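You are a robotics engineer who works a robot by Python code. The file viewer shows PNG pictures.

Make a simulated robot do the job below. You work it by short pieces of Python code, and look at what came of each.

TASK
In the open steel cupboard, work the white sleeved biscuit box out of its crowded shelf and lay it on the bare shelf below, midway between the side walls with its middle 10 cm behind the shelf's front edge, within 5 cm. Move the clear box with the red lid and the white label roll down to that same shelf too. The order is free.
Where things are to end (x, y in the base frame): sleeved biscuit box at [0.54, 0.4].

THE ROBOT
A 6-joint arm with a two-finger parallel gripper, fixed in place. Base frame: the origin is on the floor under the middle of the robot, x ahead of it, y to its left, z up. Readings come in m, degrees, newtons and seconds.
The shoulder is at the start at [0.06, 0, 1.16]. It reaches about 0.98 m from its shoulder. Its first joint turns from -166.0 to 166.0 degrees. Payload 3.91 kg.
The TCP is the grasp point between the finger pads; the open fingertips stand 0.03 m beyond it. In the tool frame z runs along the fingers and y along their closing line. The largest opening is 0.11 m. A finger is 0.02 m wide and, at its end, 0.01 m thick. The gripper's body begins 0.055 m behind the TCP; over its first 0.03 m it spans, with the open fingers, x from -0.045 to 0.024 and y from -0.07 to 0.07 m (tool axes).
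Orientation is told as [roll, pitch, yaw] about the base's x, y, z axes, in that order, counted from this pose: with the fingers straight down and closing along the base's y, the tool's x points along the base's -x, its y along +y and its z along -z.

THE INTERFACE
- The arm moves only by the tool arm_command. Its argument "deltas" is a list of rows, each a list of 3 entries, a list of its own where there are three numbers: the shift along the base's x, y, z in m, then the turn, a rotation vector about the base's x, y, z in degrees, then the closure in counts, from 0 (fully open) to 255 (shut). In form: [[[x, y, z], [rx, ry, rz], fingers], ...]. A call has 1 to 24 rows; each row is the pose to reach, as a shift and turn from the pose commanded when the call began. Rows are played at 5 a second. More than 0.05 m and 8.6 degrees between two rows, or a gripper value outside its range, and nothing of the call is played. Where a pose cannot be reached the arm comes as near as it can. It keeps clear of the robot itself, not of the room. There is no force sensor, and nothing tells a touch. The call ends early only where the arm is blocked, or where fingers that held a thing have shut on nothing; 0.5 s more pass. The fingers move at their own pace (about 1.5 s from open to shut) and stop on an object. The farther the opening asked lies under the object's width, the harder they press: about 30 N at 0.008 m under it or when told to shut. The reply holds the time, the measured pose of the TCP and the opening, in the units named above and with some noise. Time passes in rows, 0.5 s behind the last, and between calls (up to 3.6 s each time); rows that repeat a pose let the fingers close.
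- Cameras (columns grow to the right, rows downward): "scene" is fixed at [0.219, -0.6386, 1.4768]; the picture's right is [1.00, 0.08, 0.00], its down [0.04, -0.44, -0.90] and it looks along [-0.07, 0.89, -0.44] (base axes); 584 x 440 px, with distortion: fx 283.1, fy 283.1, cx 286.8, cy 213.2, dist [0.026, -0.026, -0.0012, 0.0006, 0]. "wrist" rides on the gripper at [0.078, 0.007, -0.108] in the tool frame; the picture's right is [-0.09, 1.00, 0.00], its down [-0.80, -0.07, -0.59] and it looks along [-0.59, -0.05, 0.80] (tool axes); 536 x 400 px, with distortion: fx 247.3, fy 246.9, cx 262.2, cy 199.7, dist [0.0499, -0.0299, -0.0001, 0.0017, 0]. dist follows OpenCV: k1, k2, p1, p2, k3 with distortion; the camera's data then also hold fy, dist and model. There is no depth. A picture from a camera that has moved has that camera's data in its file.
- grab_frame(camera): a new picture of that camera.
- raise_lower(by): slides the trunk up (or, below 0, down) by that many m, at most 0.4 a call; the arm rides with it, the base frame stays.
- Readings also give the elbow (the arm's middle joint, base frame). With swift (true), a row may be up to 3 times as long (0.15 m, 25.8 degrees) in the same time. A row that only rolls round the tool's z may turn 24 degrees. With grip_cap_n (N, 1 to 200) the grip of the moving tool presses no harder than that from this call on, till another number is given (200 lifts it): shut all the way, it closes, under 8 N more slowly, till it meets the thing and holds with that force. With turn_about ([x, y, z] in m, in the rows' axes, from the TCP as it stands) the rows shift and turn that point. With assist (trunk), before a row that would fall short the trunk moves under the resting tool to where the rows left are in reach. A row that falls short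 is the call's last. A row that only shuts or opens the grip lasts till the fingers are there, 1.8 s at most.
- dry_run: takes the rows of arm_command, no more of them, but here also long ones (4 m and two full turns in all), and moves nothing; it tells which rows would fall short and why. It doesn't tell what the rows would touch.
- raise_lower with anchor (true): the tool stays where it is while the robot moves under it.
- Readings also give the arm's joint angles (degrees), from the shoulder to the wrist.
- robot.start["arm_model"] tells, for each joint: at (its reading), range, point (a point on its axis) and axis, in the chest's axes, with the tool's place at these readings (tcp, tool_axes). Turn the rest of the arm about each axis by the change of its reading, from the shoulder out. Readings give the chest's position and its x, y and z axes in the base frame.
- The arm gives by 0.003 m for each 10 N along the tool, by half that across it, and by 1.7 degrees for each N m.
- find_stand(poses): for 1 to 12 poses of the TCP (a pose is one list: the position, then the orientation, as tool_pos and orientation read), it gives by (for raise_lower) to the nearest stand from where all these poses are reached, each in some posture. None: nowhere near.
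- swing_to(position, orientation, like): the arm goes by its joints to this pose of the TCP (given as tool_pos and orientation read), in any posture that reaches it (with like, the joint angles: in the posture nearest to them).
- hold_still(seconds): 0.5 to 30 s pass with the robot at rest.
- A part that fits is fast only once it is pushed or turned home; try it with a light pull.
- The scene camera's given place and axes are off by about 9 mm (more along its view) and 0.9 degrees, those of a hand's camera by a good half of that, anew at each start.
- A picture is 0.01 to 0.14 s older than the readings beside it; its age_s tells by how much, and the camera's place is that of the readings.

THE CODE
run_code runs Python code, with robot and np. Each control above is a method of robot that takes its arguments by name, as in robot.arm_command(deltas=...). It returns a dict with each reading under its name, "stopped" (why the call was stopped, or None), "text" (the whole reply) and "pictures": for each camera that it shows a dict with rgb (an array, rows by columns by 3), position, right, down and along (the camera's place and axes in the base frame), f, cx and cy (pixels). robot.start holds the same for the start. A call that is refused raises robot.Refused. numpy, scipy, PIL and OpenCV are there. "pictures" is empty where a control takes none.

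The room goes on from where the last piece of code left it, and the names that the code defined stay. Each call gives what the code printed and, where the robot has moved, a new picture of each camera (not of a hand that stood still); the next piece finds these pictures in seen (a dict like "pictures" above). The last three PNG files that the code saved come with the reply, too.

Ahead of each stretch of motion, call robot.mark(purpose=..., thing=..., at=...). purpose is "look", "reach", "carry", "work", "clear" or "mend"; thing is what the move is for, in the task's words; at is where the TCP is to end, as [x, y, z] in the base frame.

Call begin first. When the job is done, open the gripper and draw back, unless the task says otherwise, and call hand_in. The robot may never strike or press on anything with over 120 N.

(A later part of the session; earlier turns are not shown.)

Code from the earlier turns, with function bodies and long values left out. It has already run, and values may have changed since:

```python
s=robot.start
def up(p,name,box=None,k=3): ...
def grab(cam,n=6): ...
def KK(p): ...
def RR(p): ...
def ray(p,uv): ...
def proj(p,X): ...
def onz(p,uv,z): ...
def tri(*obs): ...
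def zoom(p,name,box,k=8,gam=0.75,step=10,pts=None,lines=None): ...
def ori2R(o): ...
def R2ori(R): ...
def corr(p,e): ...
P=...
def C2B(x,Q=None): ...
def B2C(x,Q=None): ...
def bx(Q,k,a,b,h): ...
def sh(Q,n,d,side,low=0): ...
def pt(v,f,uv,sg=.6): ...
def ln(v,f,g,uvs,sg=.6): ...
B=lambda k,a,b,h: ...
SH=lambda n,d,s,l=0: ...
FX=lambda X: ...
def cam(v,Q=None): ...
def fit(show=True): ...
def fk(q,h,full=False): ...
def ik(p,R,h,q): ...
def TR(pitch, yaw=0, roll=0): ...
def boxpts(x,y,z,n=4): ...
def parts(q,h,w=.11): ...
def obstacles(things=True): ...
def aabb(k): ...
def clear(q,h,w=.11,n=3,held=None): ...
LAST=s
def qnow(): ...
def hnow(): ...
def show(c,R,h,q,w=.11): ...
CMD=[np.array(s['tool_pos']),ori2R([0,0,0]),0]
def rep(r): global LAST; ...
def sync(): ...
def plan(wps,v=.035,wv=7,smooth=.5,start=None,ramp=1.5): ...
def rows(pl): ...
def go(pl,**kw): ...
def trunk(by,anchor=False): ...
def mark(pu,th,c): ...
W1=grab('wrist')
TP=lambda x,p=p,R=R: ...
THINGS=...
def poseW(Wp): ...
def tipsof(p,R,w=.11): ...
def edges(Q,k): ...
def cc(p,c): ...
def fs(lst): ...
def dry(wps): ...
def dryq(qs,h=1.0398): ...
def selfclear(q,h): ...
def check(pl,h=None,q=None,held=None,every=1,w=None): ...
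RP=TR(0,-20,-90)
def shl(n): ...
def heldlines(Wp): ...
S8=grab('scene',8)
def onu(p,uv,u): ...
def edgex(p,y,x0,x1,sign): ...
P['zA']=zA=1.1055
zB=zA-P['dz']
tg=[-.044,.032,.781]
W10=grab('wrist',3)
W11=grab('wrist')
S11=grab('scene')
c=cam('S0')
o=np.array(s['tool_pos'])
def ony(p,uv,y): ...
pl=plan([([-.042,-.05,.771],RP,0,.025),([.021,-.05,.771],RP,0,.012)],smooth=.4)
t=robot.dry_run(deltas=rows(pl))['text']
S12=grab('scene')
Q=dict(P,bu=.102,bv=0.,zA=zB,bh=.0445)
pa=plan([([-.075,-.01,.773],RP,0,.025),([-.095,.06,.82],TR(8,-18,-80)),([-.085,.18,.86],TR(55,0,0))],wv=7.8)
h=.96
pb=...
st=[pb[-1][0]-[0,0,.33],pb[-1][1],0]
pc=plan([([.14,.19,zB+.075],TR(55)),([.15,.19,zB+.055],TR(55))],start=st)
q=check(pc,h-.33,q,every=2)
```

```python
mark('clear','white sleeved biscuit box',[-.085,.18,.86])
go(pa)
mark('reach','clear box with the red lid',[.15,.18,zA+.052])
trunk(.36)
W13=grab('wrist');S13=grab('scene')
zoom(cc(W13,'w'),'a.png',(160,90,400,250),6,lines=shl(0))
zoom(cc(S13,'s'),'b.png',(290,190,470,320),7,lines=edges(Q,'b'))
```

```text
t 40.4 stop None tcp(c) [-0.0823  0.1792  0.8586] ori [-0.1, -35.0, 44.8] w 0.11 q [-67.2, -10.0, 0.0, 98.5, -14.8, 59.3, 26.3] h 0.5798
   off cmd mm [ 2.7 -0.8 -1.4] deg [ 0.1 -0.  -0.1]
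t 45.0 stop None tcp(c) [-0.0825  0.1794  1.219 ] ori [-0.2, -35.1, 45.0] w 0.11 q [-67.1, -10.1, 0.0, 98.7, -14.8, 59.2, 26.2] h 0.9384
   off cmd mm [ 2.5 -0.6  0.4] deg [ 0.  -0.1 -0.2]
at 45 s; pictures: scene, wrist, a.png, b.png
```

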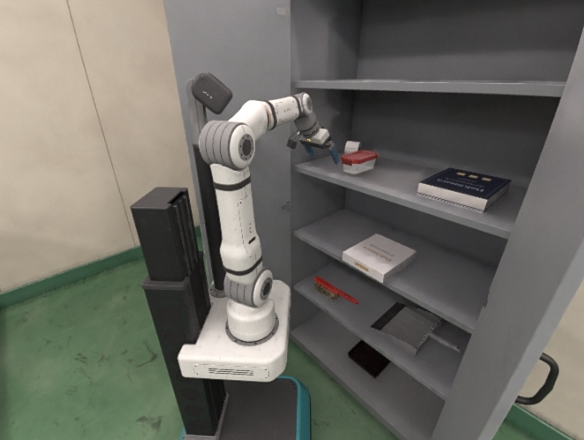

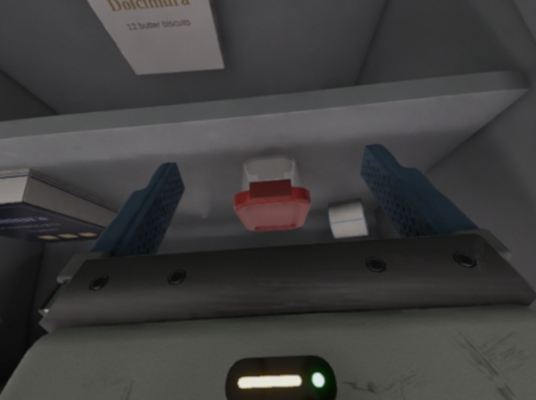

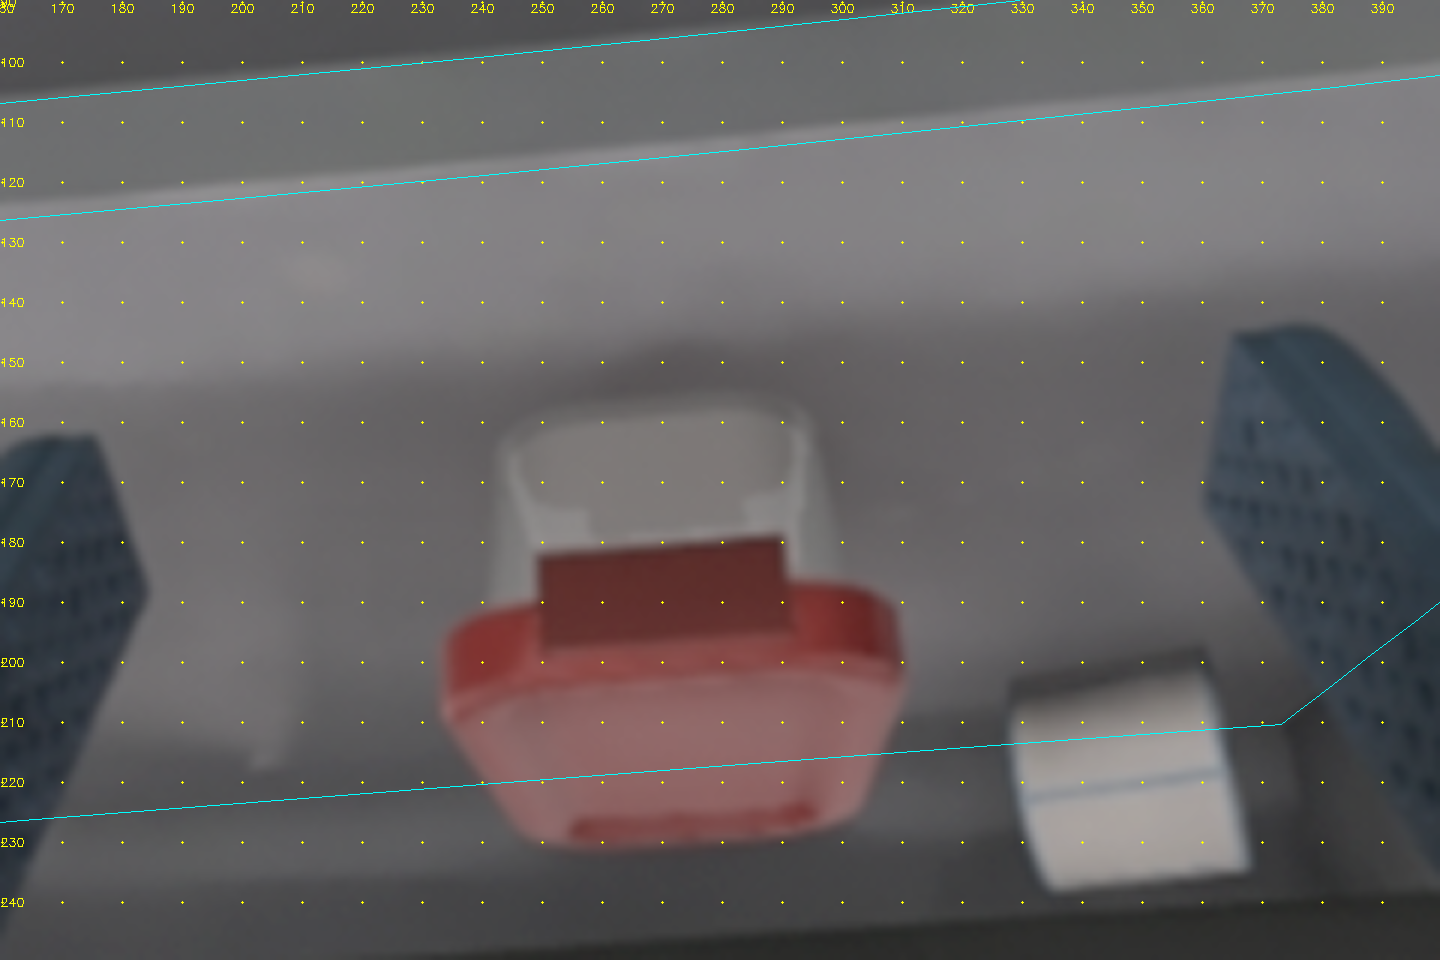

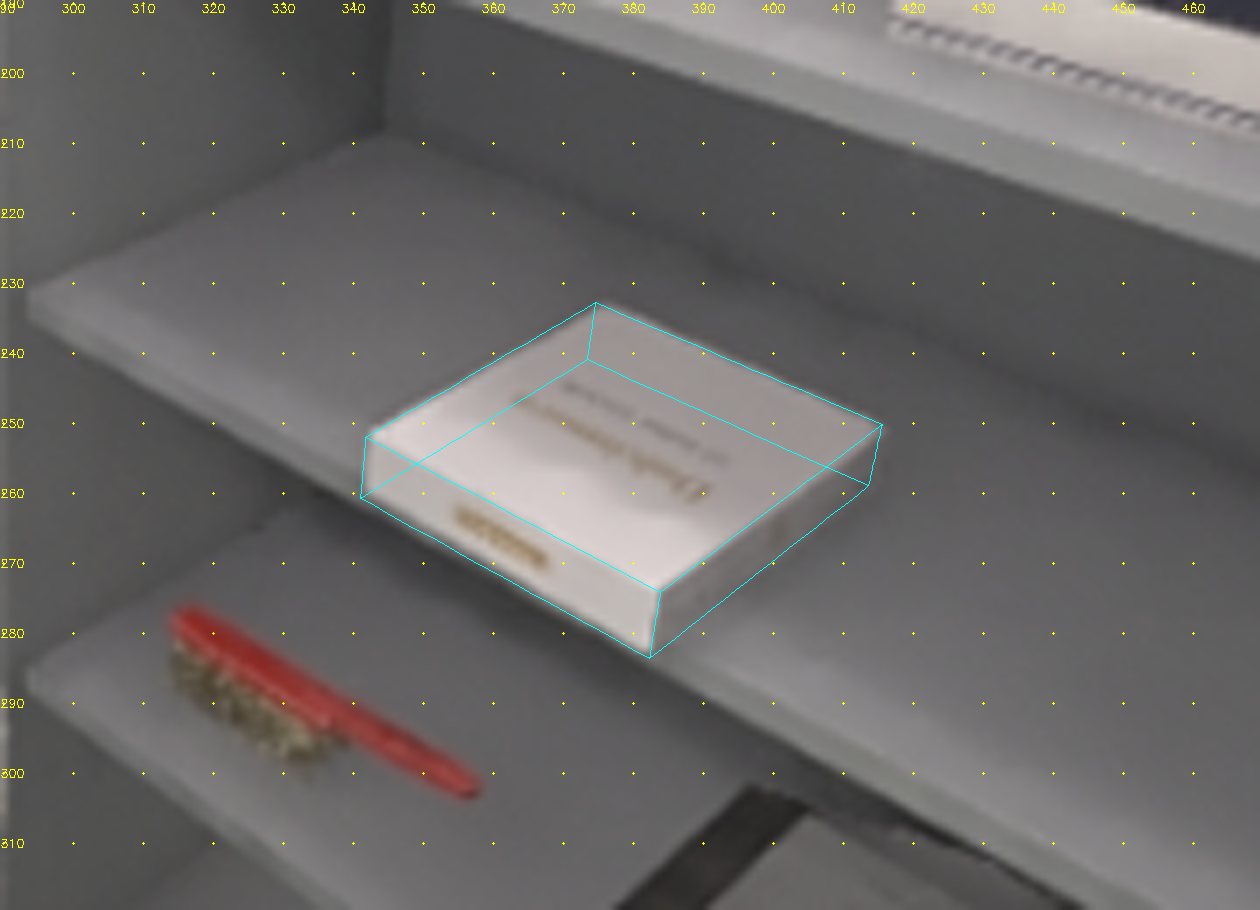

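```python
w13=cc(W13,'w');w1=cc(W1,'w');s8=cc(S8,'s')
def T3(n,*o):
    X,e=tri(*o);print(n,B2C(X)-[0,0,zA],np.round(e,4));return B2C(X)
T3('tab L',(w13,(290.5,178.8)),(w1,(465,133.7)),(s8,(341.7,163)))
T3('tab R',(w13,(249,182)),(w1,(413,139)),(s8,(351.4,165.6)))
T3('tab top L',(w13,(292,194.8)),(w1,(471.8,152)))
T3('tab top R',(w13,(250,198.3)),(w1,(418,157)))
T3('lid back R',(w13,(250,230.5)),(w1,(355,208)),(s8,(376,151.7)))
T3('roll line L',(w13,(364.5,218.3)),(w1,(471.5,197)))
T3('roll top L',(w13,(368,234.5)),(w1,(469,216.5)),(s8,(346.8,140.2)))
T3('roll top R',(w13,(334,238.3)),(s8,(360,141.4)))
T3('roll line mid',(w13,(347,220.7)),(s8,(351,148)))
for hh in(.062,.068):
    print(hh,[B2C(onz(w13,uv,zA+hh))[:2] for uv in[(233.5,209),(310.8,203),(246,228),(303,225),(275,230.8),(272,201.5)]])
    print('  scene',[B2C(onz(s8,uv,zA+hh))[:2] for uv in[(342,155),(358,150),(360,159),(377,154)]])
print('bottom',[B2C(onz(w13,uv,zA))[:2] for uv in[(270,155.5),(243,166),(295,162)]],[B2C(onz(s8,uv,zA))[:2] for uv in[(358,173.3),(372,168.7)]])
print('left wall',[B2C(onz(w13,uv,zA))[:2] for uv in[(528,88),(428,173)]])
```

```text
tab L [0.0663 0.2009 0.042 ] [0.0015 0.0011 0.001 ]
tab R [0.0669 0.1518 0.0416] [0.0018 0.0015 0.0004]
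tab top L [0.0653 0.2008 0.0624] [0.0015 0.0015]
tab top R [0.0674 0.152  0.0617] [0.0015 0.0015]
lid back R [0.2065 0.134  0.0727] [0.0033 0.0032 0.0041]
roll line L [0.266  0.3464 0.051 ] [0.0014 0.0014]
roll top L [0.2984 0.3583 0.0775] [0.0021 0.0022 0.0017]
roll top R [0.3166 0.2961 0.0771] [0.0015 0.0015]
roll line mid [0.2796 0.3176 0.0493] [0.0005 0.0005]
0.062 [array([0.099 , 0.1264]), array([0.0994, 0.2257]), array([0.2185, 0.1266]), array([0.2286, 0.2267]), array([0.2625, 0.1764]), array([0.0805, 0.1769])]
  scene [array([0.1078, 0.2338]), array([0.2275, 0.2404]), array([0.1095, 0.144 ]), array([0.2256, 0.142 ])]
0.068 [array([0.0794, 0.1298]), array([0.0797, 0.2227]), array([0.1912, 0.13  ]), array([0.2006, 0.2236]), array([0.2322, 0.1767]), array([0.0621, 0.1771])]
  scene [array([0.0892, 0.2192]), array([0.2065, 0.2257]), array([0.0908, 0.1312]), array([0.2046, 0.1293])]
bottom [array([0.0796, 0.1789]), array([0.1025, 0.1405]), array([0.1043, 0.2123])] [array([0.1146, 0.1499]), array([0.21  , 0.1472])]
left wall [array([-0.0026,  0.4174]), array([0.1871, 0.4307])]
at 45 s; pictures: none, as the robot has not moved
```

```python
THINGS['red']=([.066,.130,zA],[.233,.2237,zA+.068]);THINGS['roll']=([.265,.285,zA],[.35,.36,zA+.08])
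pl=plan([([.035,.1772,zA+.075],TR(55))],v=.03);check(pl,every=2)
go(pl)
W14=grab('wrist');w14=cc(W14,'w')
print(B2C(poseW(W14)[0]))
RQ=dict(P,ru=.15,rv=.1768,ryaw=0,rl=.164,rw=.0937,rh=.068)
zoom(w14,'a.png',(150,90,420,260),5,lines=edges(RQ,'r'))
```

```text
0 [-0.076  0.18   1.216] 0 [-67  -9  98 -15  59  26]  self 0.109 fing-shelf0 0.104 fing-red 0.119 wrist-shelf1 0.135
2 [-0.025  0.179  1.2  ] 0 [-64  -3  94 -13  56  23]  self 0.108 fing-red 0.066 fing-shelf0 0.066 wrist-shelf1 0.102
4 [0.026 0.177 1.183] 0 [-61   4  89 -12  53  21]  self 0.105 fing-red 0.016 fing-shelf0 0.047 fore-shelf1 0.070
5 [0.035 0.177 1.18 ] 0 [-61   5  88 -12  53  21]  self 0.106 fing-red 0.010 fing-shelf0 0.045 fore-shelf1 0.065
t 46.6 stop None tcp(c) [0.0396 0.1752 1.1806] ori [-0.3, -35.0, 44.9] w 0.11 q [-60.8, 5.9, 0.0, 87.5, -11.5, 53.2, 20.1] h 0.9381
   off cmd mm [ 4.6 -2.   0.1] deg [ 0.2 -0.  -0.2]
[0.039  0.1753 1.1802]
at 47 s; pictures: scene, wrist, a.png
```

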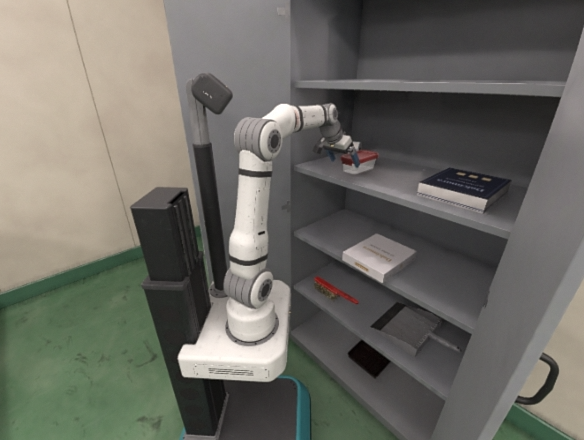

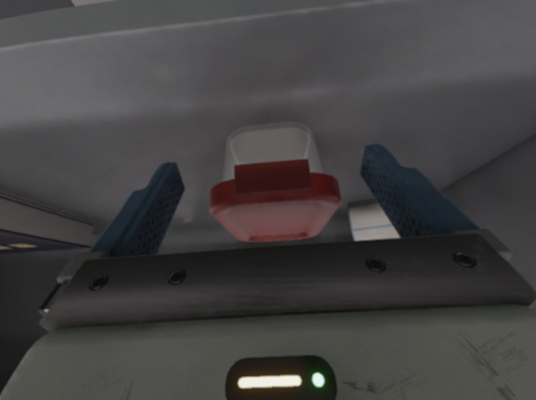

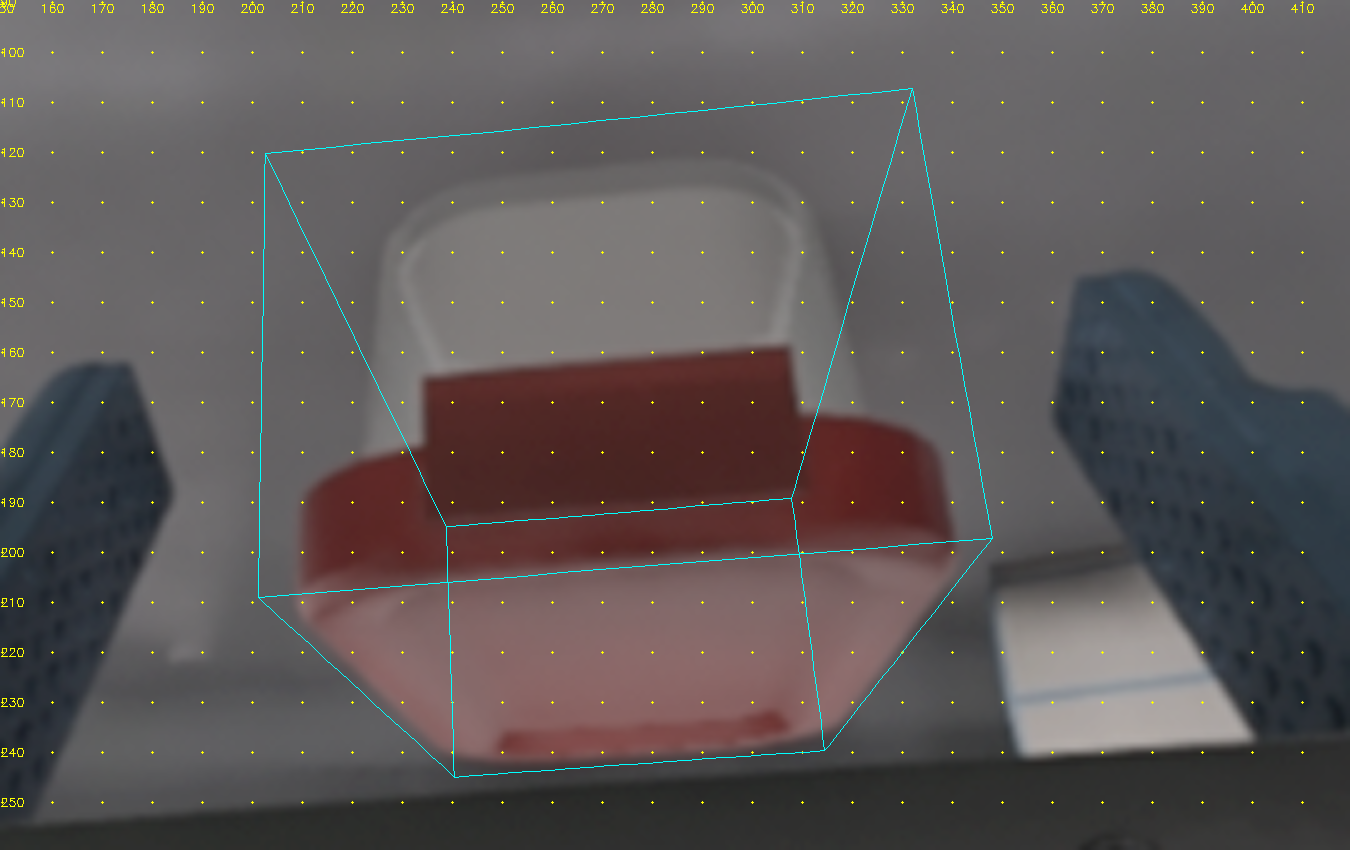

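```python
rg=np.array([.148,.1785,zA+.052])
mark('reach','clear box with the red lid',rg)
pl=plan([(rg,TR(55))],v=.022);check(pl,every=3);pl.append([pl[-1][0],pl[-1][1],255])
go(pl)
W15=grab('wrist');S15=grab('scene')
zoom(cc(S15,'s'),'b.png',(300,90,420,190),9)
```

```text
0 [0.042 0.177 1.179] 0 [-61   6  87 -11  53  20]  self 0.108 fing-red 0.008 fing-shelf0 0.043 fore-shelf1 0.061
3 [0.101 0.178 1.167] 0 [-59  15  78 -10  54  18]  self 0.116 fing-red 0.007 body-red 0.029 fing-shelf0 0.031
6 [0.148 0.178 1.158] 0 [-58  22  69  -9  55  16]  self 0.116 fing-red 0.007 body-red 0.015 fing-shelf0 0.022
t 49.3 stop None tcp(c) [0.1507 0.177  1.1574] ori [-0.2, -35.2, 44.9] w 0.0973 q [-57.8, 22.5, 0.0, 68.5, -9.3, 55.0, 16.0] h 0.9381
   off cmd mm [ 2.7 -1.5 -0.1] deg [ 0.1 -0.2 -0.2]
at 49 s; pictures: scene, wrist, b.png
```

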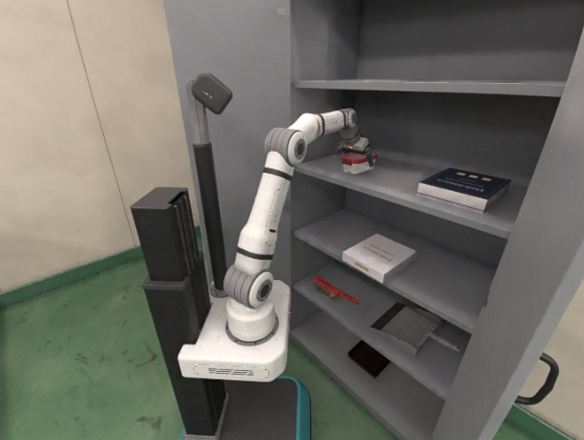

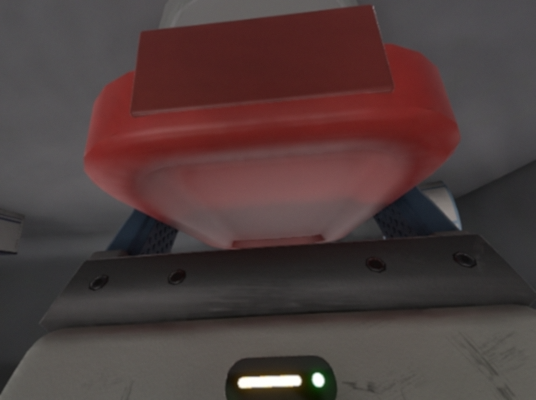

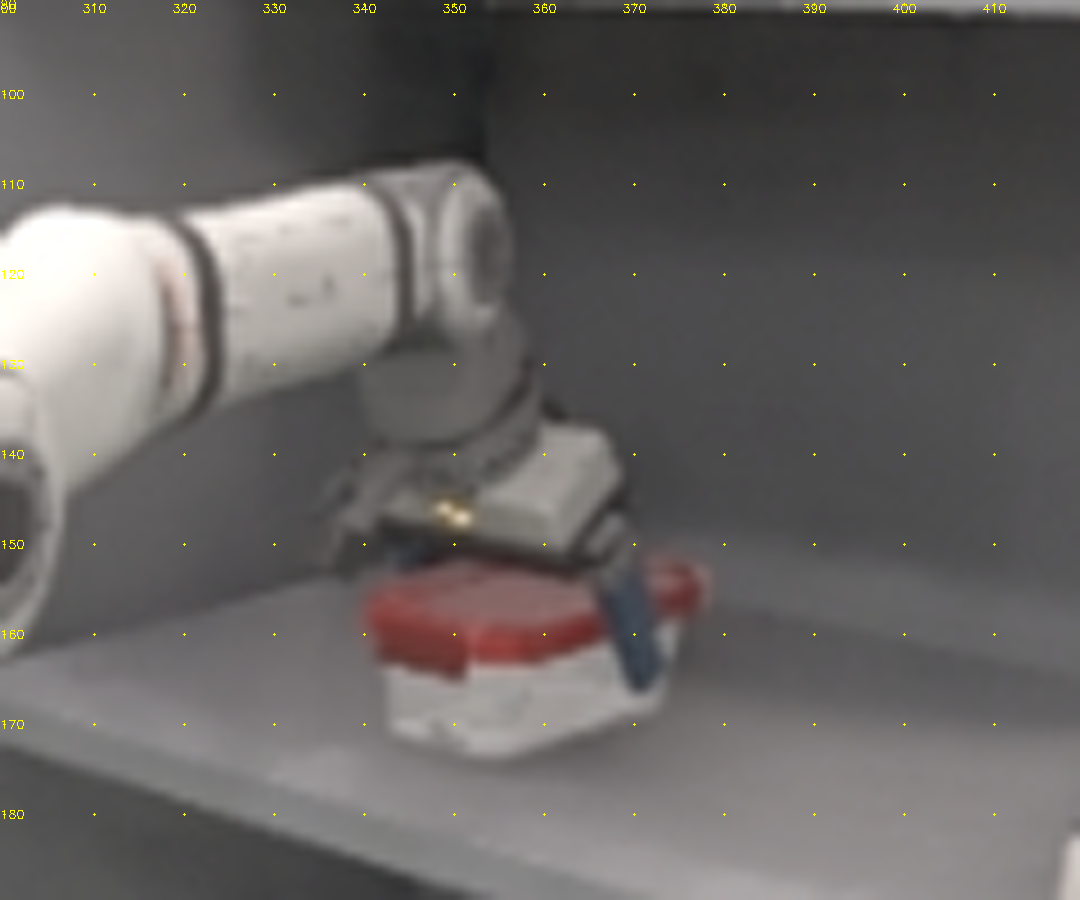

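```python
THINGS.pop('red')
mark('carry','clear box with the red lid',[.148,.185,zB+.052])
go(plan([(rg+[-.004,0,.019],TR(55),None,.012),(rg+[-.05,0,.022],TR(55))],v=.025))
W16=grab('wrist');S16=grab('scene')
zoom(cc(S16,'s'),'b.png',(300,90,420,190),9)
```

```text
t 50.8 stop None tcp(c) [0.0999 0.1767 1.1803] ori [-0.2, -35.2, 44.9] w 0.0973 q [-59.0, 15.0, 0.0, 75.8, -10.0, 55.4, 17.4] h 0.9381
   off cmd mm [ 1.9 -1.8  0.8] deg [ 0.1 -0.2 -0.2]
at 51 s; pictures: scene, wrist, b.png
```

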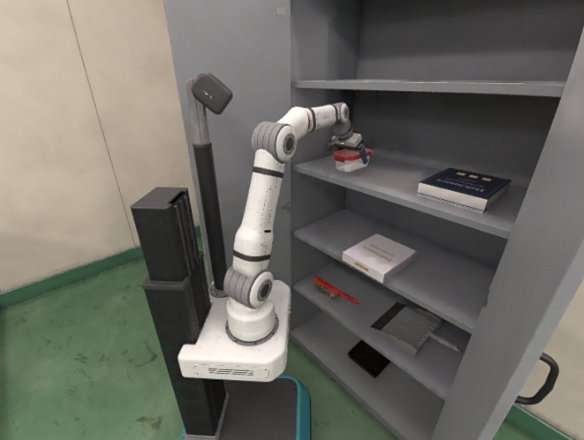

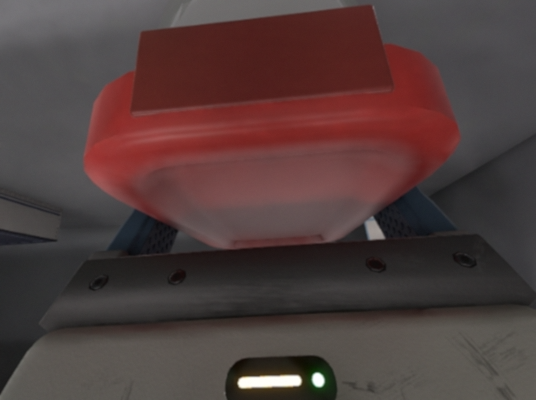

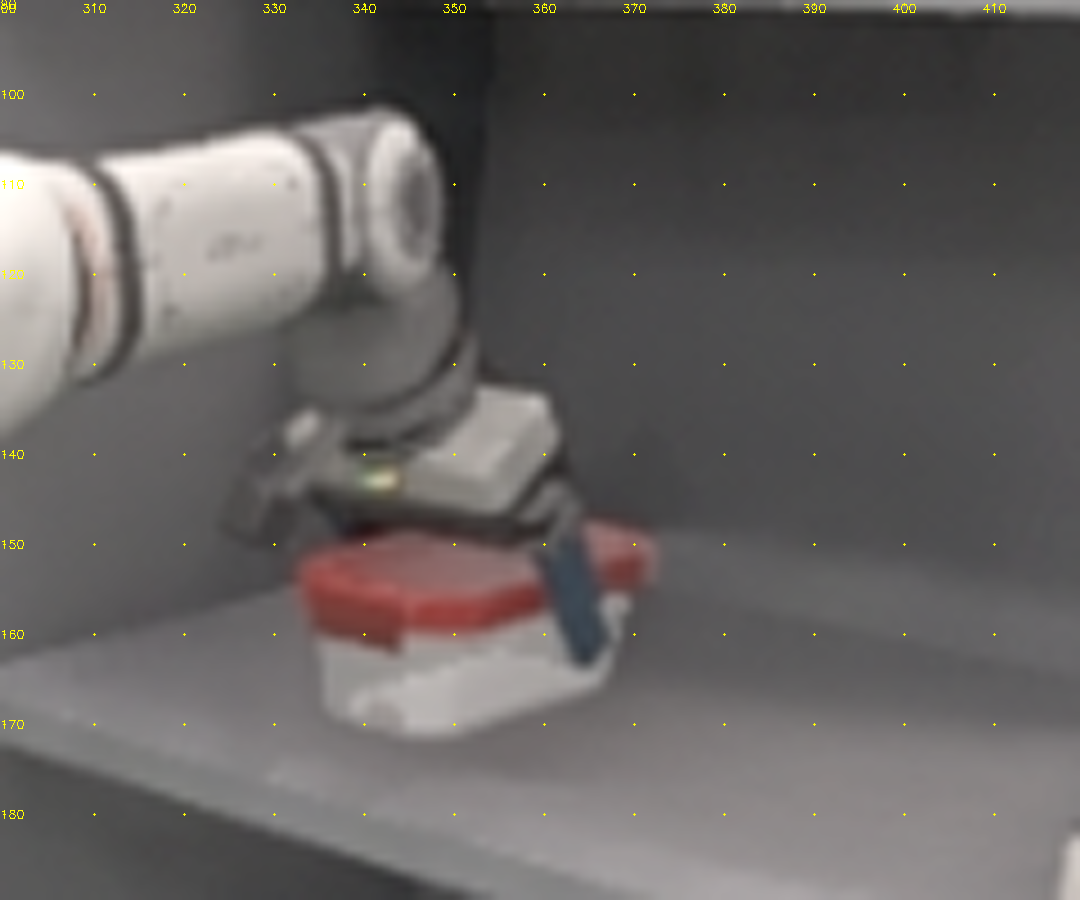

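```python
rp=np.array([.135,.193,rg[2]-P['dz']-.0005])
mark('carry','clear box with the red lid',rp)
HR=(C2B(boxpts((.066,.235),(.128,.226),(zA,zA+.068),5))-C2B([.1507,.177,1.1574]))@TR(55)
go(plan([([-.122,.19,zA+.08],TR(55))],v=.035))
assert B2C(LAST['tool_pos'])[0]<-.112 and LAST['width']>.09
trunk(-.335)
pl=plan([(rp+[-.004,0,.022],TR(55)),(rp,TR(55),None,.008)],v=.035,smooth=.4);check(pl,held=HR,every=2,w=.098)
t=robot.dry_run(deltas=rows(pl))['text'];print(t);assert 'every row' in t and LAST['width']>.09
go(pl)
W17=grab('wrist');S17=grab('scene')
zoom(cc(S17,'s'),'b.png',(290,170,410,270),9)
```

```text
t 52.9 stop None tcp(c) [-0.1173  0.1882  1.1847] ori [0.1, -35.0, 44.8] w 0.0973 q [-71.0, -14.4, 0.0, 107.5, -17.7, 56.0, 32.1] h 0.9381
   off cmd mm [ 4.7 -1.8 -0.8] deg [-0.1  0.  -0.1]
t 57.5 stop None tcp(c) [-0.1159  0.1886  0.851 ] ori [0.2, -35.0, 44.8] w 0.0973 q [-70.9, -14.4, 0.0, 107.4, -17.6, 56.0, 32.0] h 0.6054
   off cmd mm [ 6.1 -1.4 -1.8] deg [-0.2  0.  -0.1]
0 [-0.111  0.19   0.852] 255 [-71 -14 107 -18  56  32]  self 0.073 held-white 0.042 held-shelf-1 0.049 fing-white 0.078
2 [-0.045  0.191  0.847] 255 [-67  -5 100 -15  53  28]  self 0.093 held-shelf-1 0.036 fing-white 0.037 held-white 0.042
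4 [0.02  0.192 0.841] 255 [-63   4  91 -13  53  24]  self 0.103 held-shelf-1 0.030 fing-white 0.032 held-white 0.043
6 [0.086 0.192 0.836] 255 [-61  13  80 -12  54  20]  self 0.116 held-shelf-1 0.025 fing-white 0.033 fore-shelf0 0.034
8 [0.131 0.193 0.828] 255 [-60  20  71 -11  55  19]  self 0.116 held-shelf-1 0.017 fing-white 0.033 fore-shelf0 0.037
10 [0.135 0.193 0.813] 255 [-60  20  73 -11  53  19]  self 0.116 held-shelf-1 0.002 fing-shelf-1 0.024 fing-white 0.033
11 [0.135 0.193 0.81 ] 255 [-60  21  74 -11  52  19]  self 0.116 held-shelf-1 -0.000 fing-shelf-1 0.021 fing-white 0.033
every row is in reach
t 60.2 stop None tcp(c) [0.1405 0.191  0.8111] ori [-0.1, -35.2, 45.0] w 0.0973 q [-59.4, 21.2, 0.0, 72.5, -10.7, 52.6, 18.5] h 0.6056
   off cmd mm [ 5.5 -2.   0.6] deg [-0.1 -0.2 -0.2]
at 60 s; pictures: scene, wrist, b.png
```

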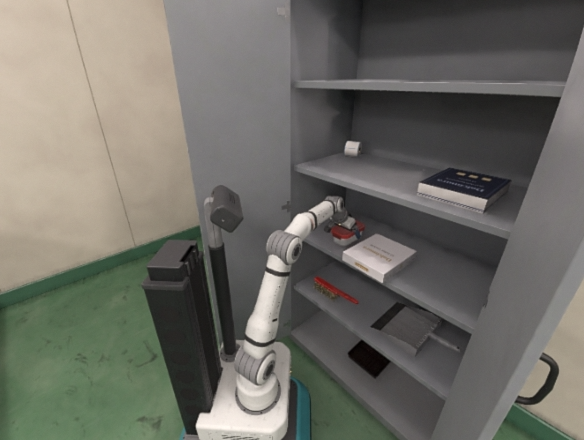

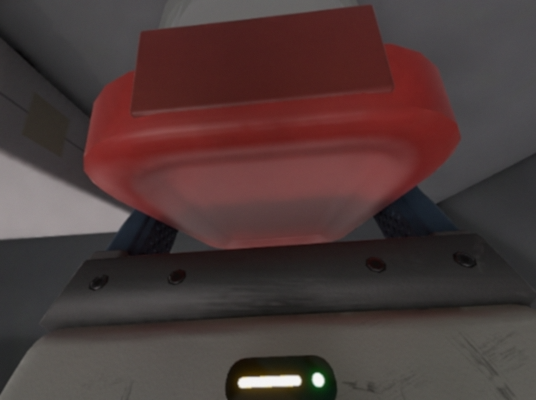

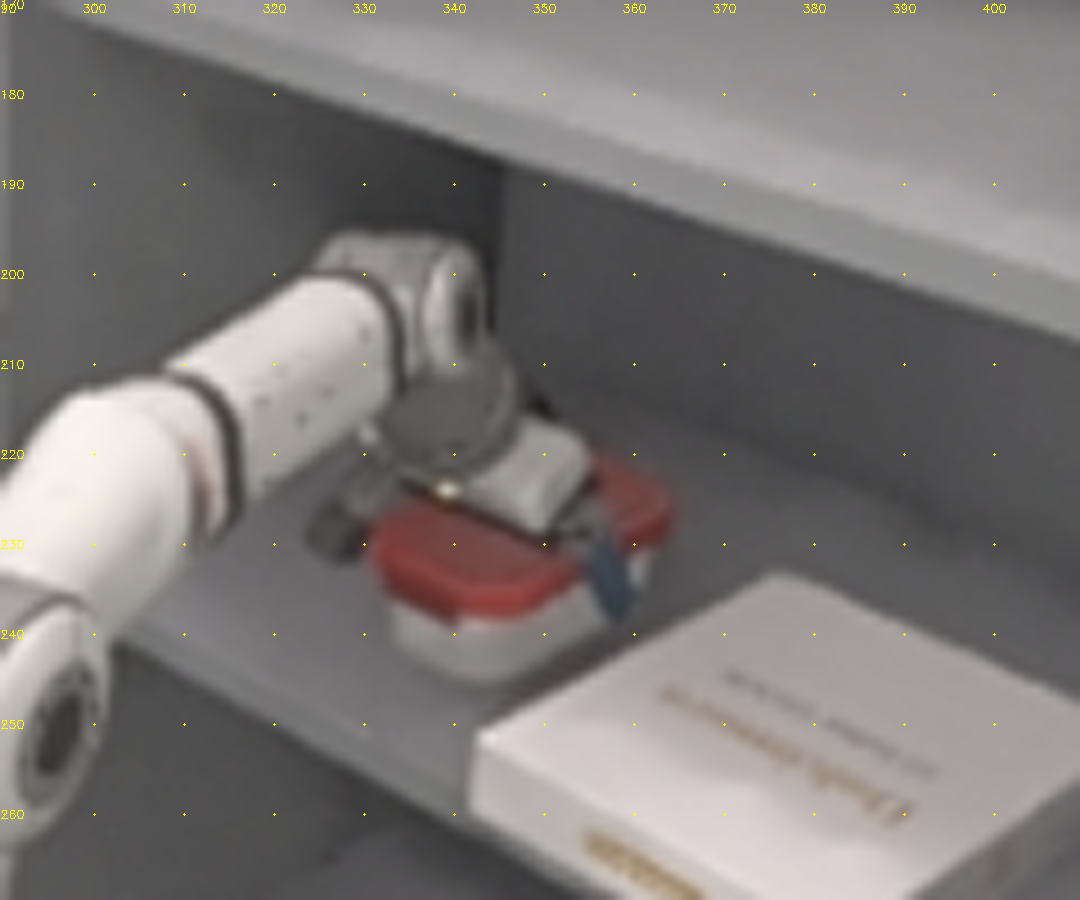

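```python
s17=cc(S17,'s')
def cyl(c,yaw,r,w,n=24):
    a=np.array([-np.sin(yaw),np.cos(yaw),0]);f=np.array([np.cos(yaw),np.sin(yaw),0]);t=np.linspace(0,2*np.pi,n+1)
    return [C2B(np.array(c)+sg*a*w/2+r*(np.outer(np.cos(t),f)+np.outer(np.sin(t),[0,0,1]))) for sg in(1,-1)]
def cyll(*a): return [(R[i],R[i+1]) for R in cyl(*a) for i in range(len(R)-1)]
T3('line R',(w13,(330,222.8)),(w14,(351.5,229.7)))
for W_,uvs in[(w13,[(330,222.8),(364.5,218.3)]),(w14,[(351.5,229.7),(391,225)]),(w1,[(451,200.2),(471.5,197)])]:
    print([B2C(onz(W_,uv,zA+.05)) for uv in uvs],[onu(W_,uv,.275) for uv in uvs])
RC=([.312,.324,zA+.039],0.,.039,.064)
zoom(s17,'a.png',(330,128,380,168),20,step=5,lines=cyll(*RC))
zoom(w13,'b.png',(310,185,390,250),12,step=5,lines=cyll(*RC))
zoom(cc(W15,'w'),'c.png',(390,165,490,245),10,step=10,lines=cyll(*RC))
```

```text
line R [0.2824 0.2854 0.0498] [0.0002 0.0002]
[array([0.2824, 0.2853, 1.1555]), array([0.2643, 0.3457, 1.1555])] [array([0.275 , 0.2837, 1.1571]), array([0.275 , 0.3495, 1.1531])]
[array([0.2801, 0.2848, 1.1555]), array([0.2651, 0.3335, 1.1555])] [array([0.275 , 0.2833, 1.1564]), array([0.275 , 0.3379, 1.1536])]
[array([0.2858, 0.3261, 1.1555]), array([0.2749, 0.3534, 1.1555])] [array([0.275 , 0.3183, 1.1585]), array([0.275 , 0.3535, 1.1555])]
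at 60 s; pictures: a.png, b.png, c.png
```

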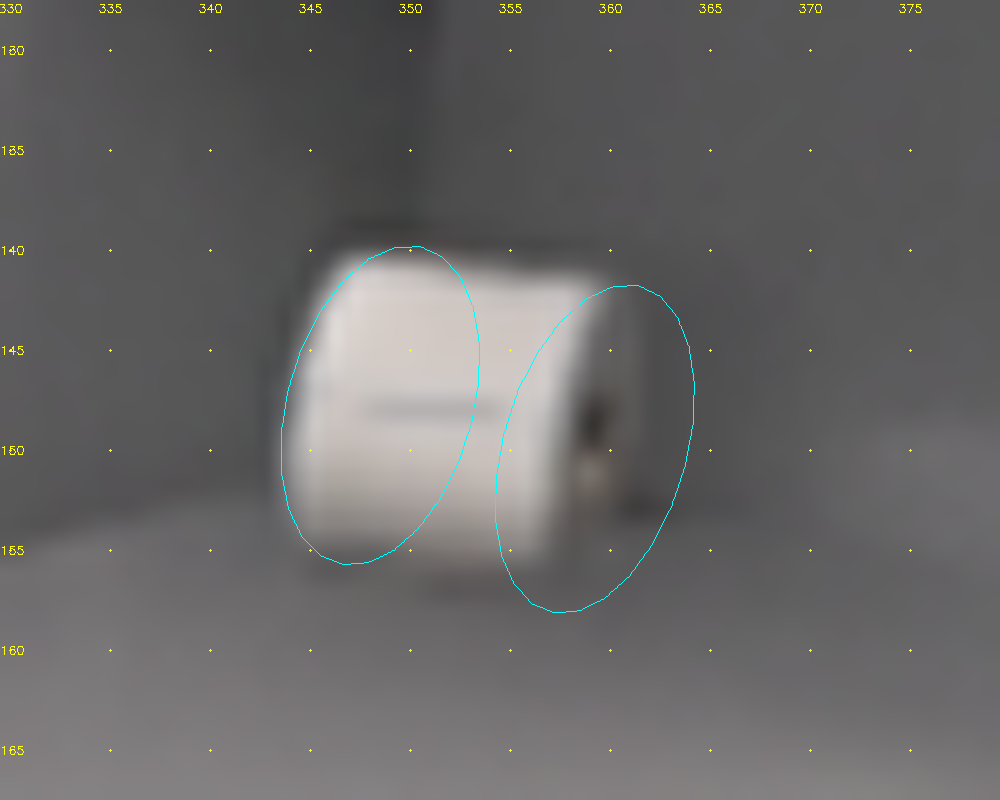

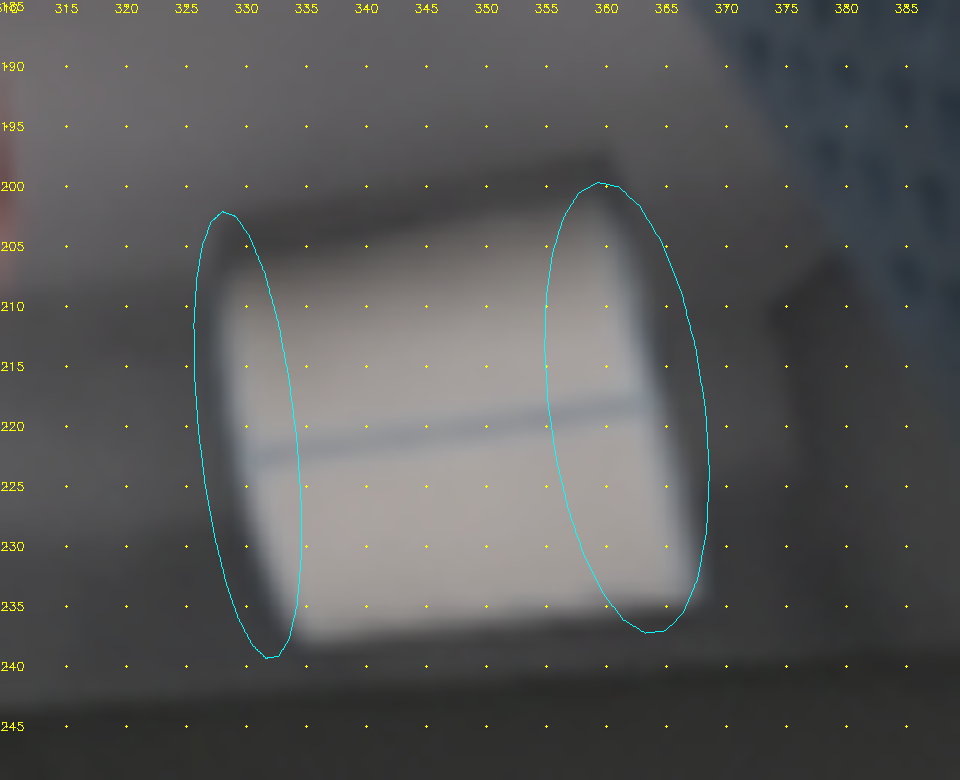

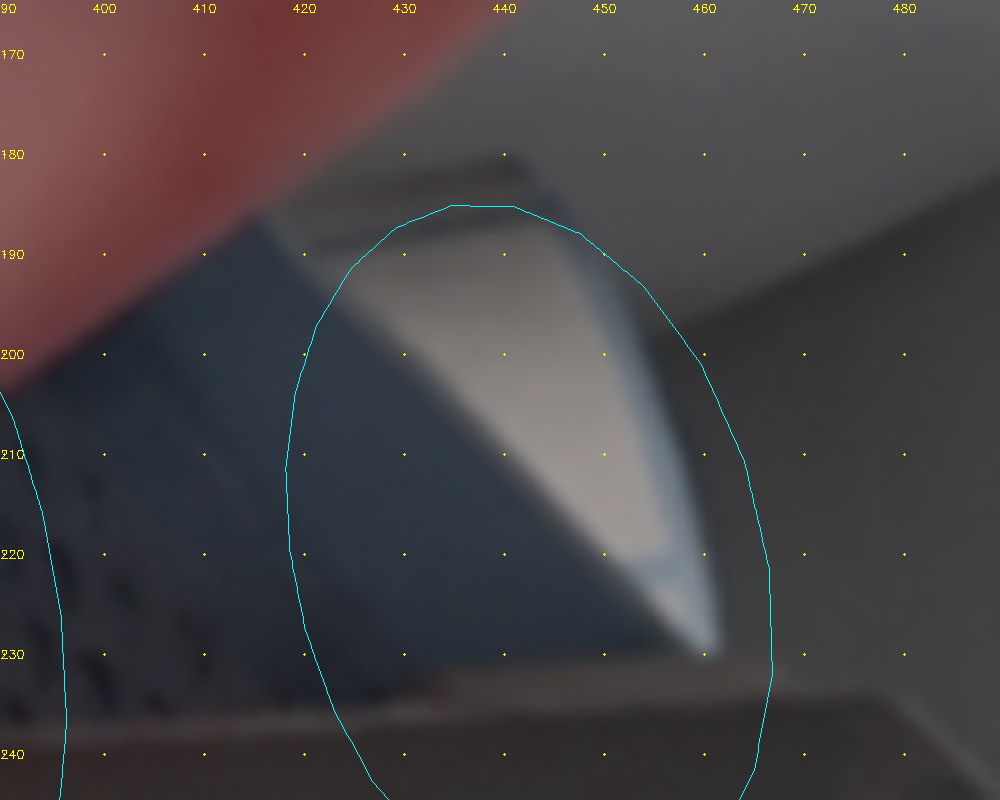

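```python
THINGS['red']=([.055,.142,zB],[.225,.24,zB+.068])
mark('clear','clear box with the red lid',[-.085,.208,zB+.07])
pl=[[CMD[0],CMD[1],0]]+plan([([.01,.193,zB+.066],TR(55),0,.028),([-.085,.208,zB+.07],TR(55,17),0)],start=[CMD[0],CMD[1],0],smooth=.3);check(pl)
go(pl)
S18=grab('scene')
assert B2C(LAST['tool_pos'])[0]<-.075 and LAST['width']>.105
mark('reach','white label roll',[.308,.3265,zA+.042])
trunk(.4)
THINGS['roll']=([.265,.285,zA],[.35,.368,zA+.076])
pl=plan([([.15,.28,zA+.075],TR(48,17),30)],v=.035);check(pl,every=2)
go(pl)
W19=grab('wrist');w19=cc(W19,'w')
RC=([.308,.3265,zA+.0375],np.radians(17),.0375,.064)
zoom(w19,'a.png',(190,140,360,260),8,lines=cyll(*RC))
zoom(S18,'b.png',(290,120,450,290),6)
```

```text
0 [0.135 0.193 0.81 ] 0 [-60  21  74 -11  52  19]  self 0.116 fing-red 0.004 body-red 0.015 fing-shelf-1 0.021
1 [0.126 0.193 0.812] 0 [-60  19  75 -11  52  19]  self 0.116 fing-red 0.004 body-red 0.016 fing-shelf-1 0.022
2 [0.1   0.193 0.815] 0 [-61  15  80 -12  51  21]  self 0.116 fing-red 0.004 body-red 0.020 fing-shelf-1 0.025
3 [0.074 0.193 0.818] 0 [-62  11  85 -12  50  22]  self 0.114 fing-red 0.004 fing-white 0.027 fing-shelf-1 0.028
4 [0.047 0.193 0.821] 0 [-63   8  89 -13  50  23]  self 0.107 fing-red 0.004 fing-white 0.027 fing-shelf-1 0.031
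5 [0.021 0.193 0.824] 0 [-64   4  93 -14  50  25]  self 0.103 fing-red 0.009 fing-white 0.027 fing-shelf-1 0.034
6 [-0.009  0.196  0.826] 0 [-64   0  98 -12  49  22]  self 0.104 fing-white 0.031 fing-red 0.035 fing-shelf-1 0.036
7 [-0.041  0.201  0.827] 0 [-65  -5 102  -9  48  15]  self 0.094 fing-white 0.037 fing-shelf-1 0.044 fing-red 0.061
8 [-0.074  0.206  0.829] 0 [-66  -9 106  -5  48   8]  self 0.082 fing-white 0.051 fing-shelf-1 0.060 fing-red 0.087
9 [-0.085  0.208  0.829] 0 [-66 -10 108  -3  48   6]  self 0.078 fing-white 0.057 fing-shelf-1 0.066 fing-red 0.096
t 63.1 stop None tcp(c) [-0.0769  0.2063  0.8265] ori [-0.2, -35.0, 62.0] w 0.11 q [-65.3, -9.3, 0.0, 106.8, -3.0, 47.7, 4.7] h 0.6054
   off cmd mm [ 8.1 -1.7 -2.5] deg [ 0.  -0.  -0.2]
t 68.5 stop None tcp(c) [-0.0765  0.2063  1.2267] ori [-0.2, -35.0, 61.9] w 0.11 q [-65.3, -9.4, 0.0, 106.9, -3.0, 47.7, 4.9] h 1.005
   off cmd mm [ 8.5 -1.7 -1.9] deg [ 0.1 -0.  -0.2]
0 [-0.075  0.211  1.227] 1 [-66  -9 107  -3  47   6]  self 0.11 fing-shelf0 0.102 body-shelf1 0.118 wrist-shelf1 0.125
2 [-0.013  0.23   1.214] 9 [-65   0 101  -3  43   5]  self 0.104 fing-shelf0 0.079 wrist-shelf1 0.087 fore-shelf1 0.091
4 [0.048 0.249 1.201] 17 [-65   8  93  -3  40   5]  self 0.103 fore-shelf1 0.051 wrist-shelf1 0.051 fing-shelf0 0.066
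6 [0.109 0.267 1.189] 25 [-64  17  84  -3  38   4]  self 0.116 fore-shelf1 0.037 wrist-shelf1 0.037 fing-shelf0 0.054
8 [0.15 0.28 1.18] 30 [-64  23  77  -3  38   4]  self 0.116 fore-shelf1 0.041 fing-shelf0 0.046 wrist-shelf1 0.046
t 70.8 stop None tcp(c) [0.16   0.2776 1.1804] ori [0.0, -41.9, 61.8] w 0.0967 q [-63.7, 24.3, 0.0, 74.6, -2.1, 39.2, 3.0] h 1.005
   off cmd mm [10.  -2.4 -0.1] deg [-0.1  0.1 -0.1]
at 71 s; pictures: scene, wrist, a.png, b.png
```

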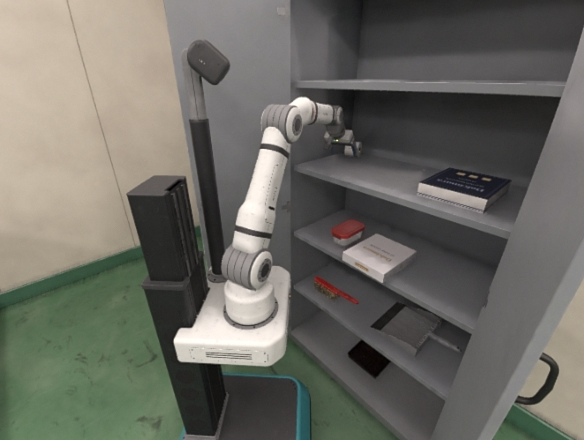

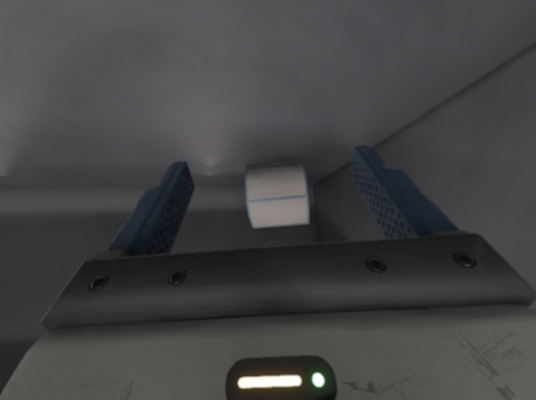

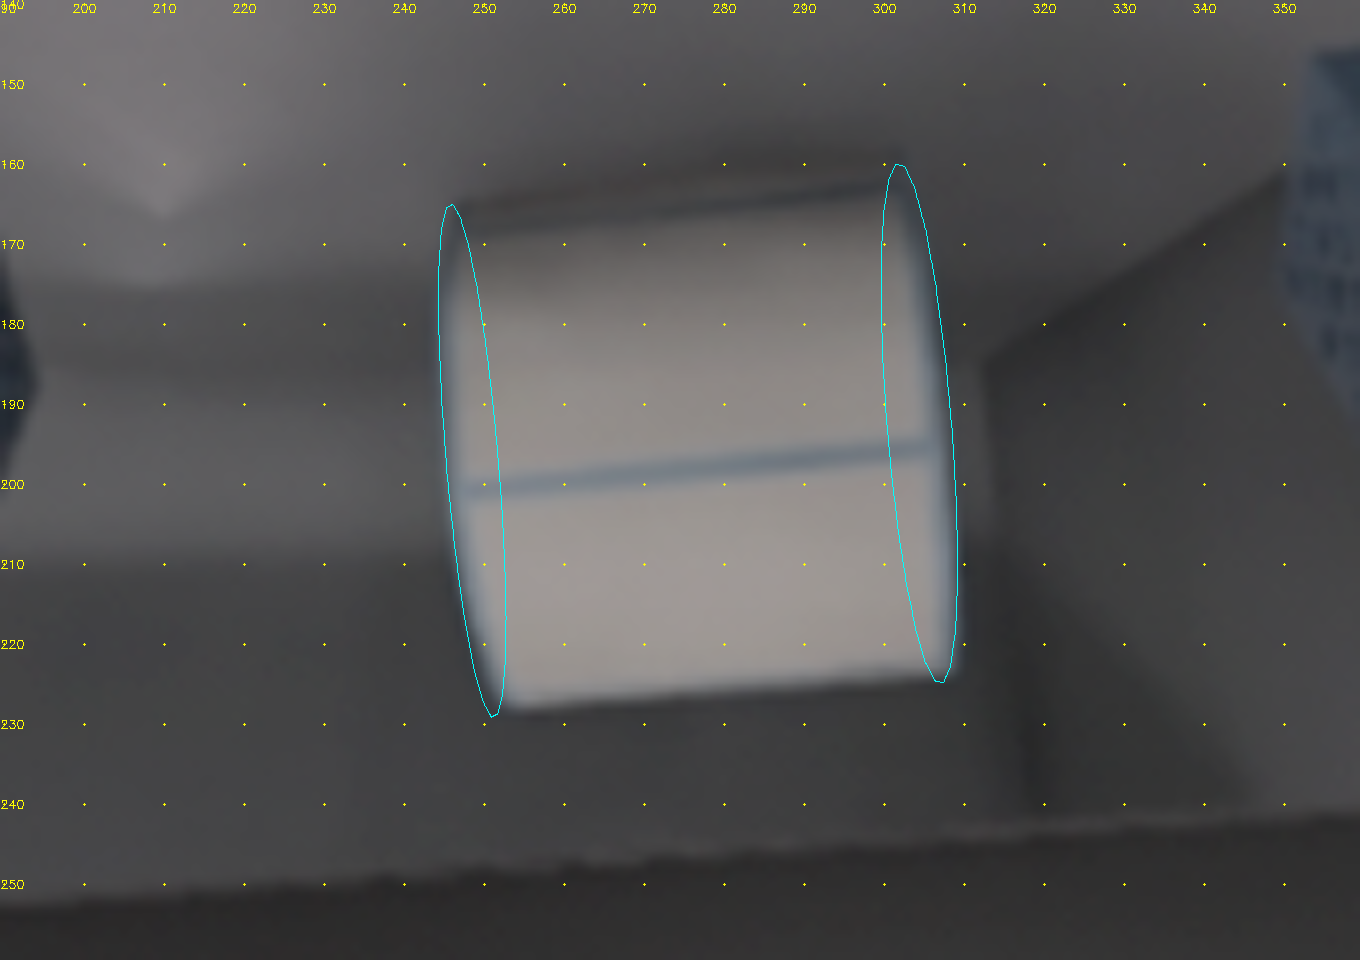

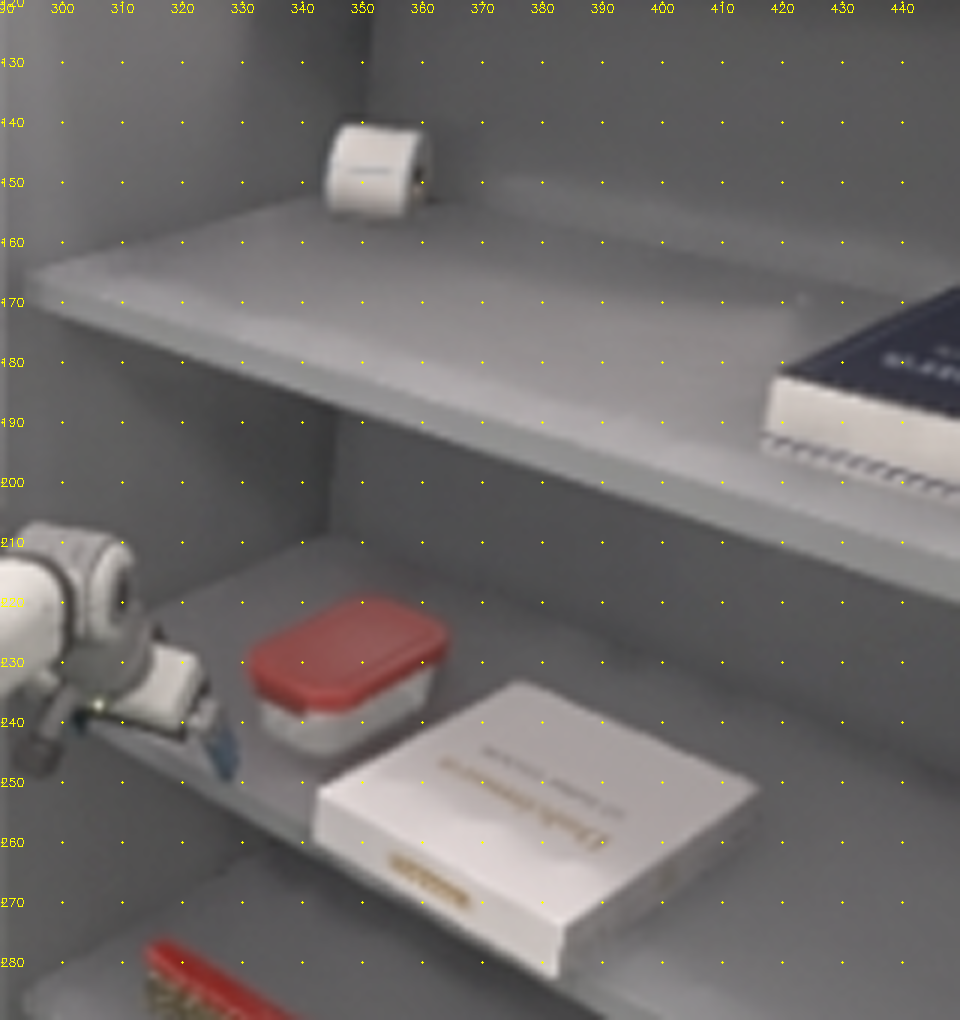

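```python
sync()
lg=np.array([.306,.3262,zA+.042])
pl=plan([(lg+[-.045,-.0138,.008],TR(42,17),30,.032),(lg,TR(42,17),30,.018)]);check(pl,every=2)
t=robot.dry_run(deltas=rows(pl))['text'];print(t);assert 'every row' in t
pl.append([pl[-1][0],pl[-1][1],255])
mark('reach','white label roll',lg)
go(pl)
W20=grab('wrist');S20=grab('scene');zroll=LAST['tool_pos'][2]
zoom(cc(W20,'w'),'a.png',(150,70,400,270),5,gam=.6,lines=cyll(*RC))
zoom(S20,'b.png',(300,90,420,190),9)
```

```text
0 [0.169 0.281 1.178] 30 [-64  26  73  -2  39   3]  self 0.116 fore-shelf1 0.042 fing-shelf0 0.044 wrist-shelf1 0.049
2 [0.223 0.299 1.165] 30 [-64  34  63  -2  38   3]  self 0.116 fing-roll 0.024 fing-shelf0 0.031 body-L 0.050
4 [0.269 0.315 1.154] 30 [-64  43  50  -2  39   3]  self 0.116 fing-roll -0.003 fing-shelf0 0.021 body-roll 0.029
6 [0.301 0.325 1.148] 30 [-64  52  34  -2  46   3]  self 0.116 fing-roll -0.002 body-roll 0.003 fing-shelf0 0.015
7 [0.306 0.326 1.147] 30 [-64  54  30  -2  48   3]  self 0.116 fing-roll -0.003 body-roll 0.002 fing-shelf0 0.014
every row is in reach
t 74.2 stop None tcp(c) [0.3055 0.3261 1.1448] ori [0.0, -47.8, 61.7] w 0.064 q [-63.7, 53.5, 0.0, 31.4, -2.0, 47.3, 2.7] h 1.005
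   off cmd mm [-0.5 -0.1 -2.7] deg [0.  0.2 0. ]
at 74 s; pictures: scene, wrist, a.png, b.png
```

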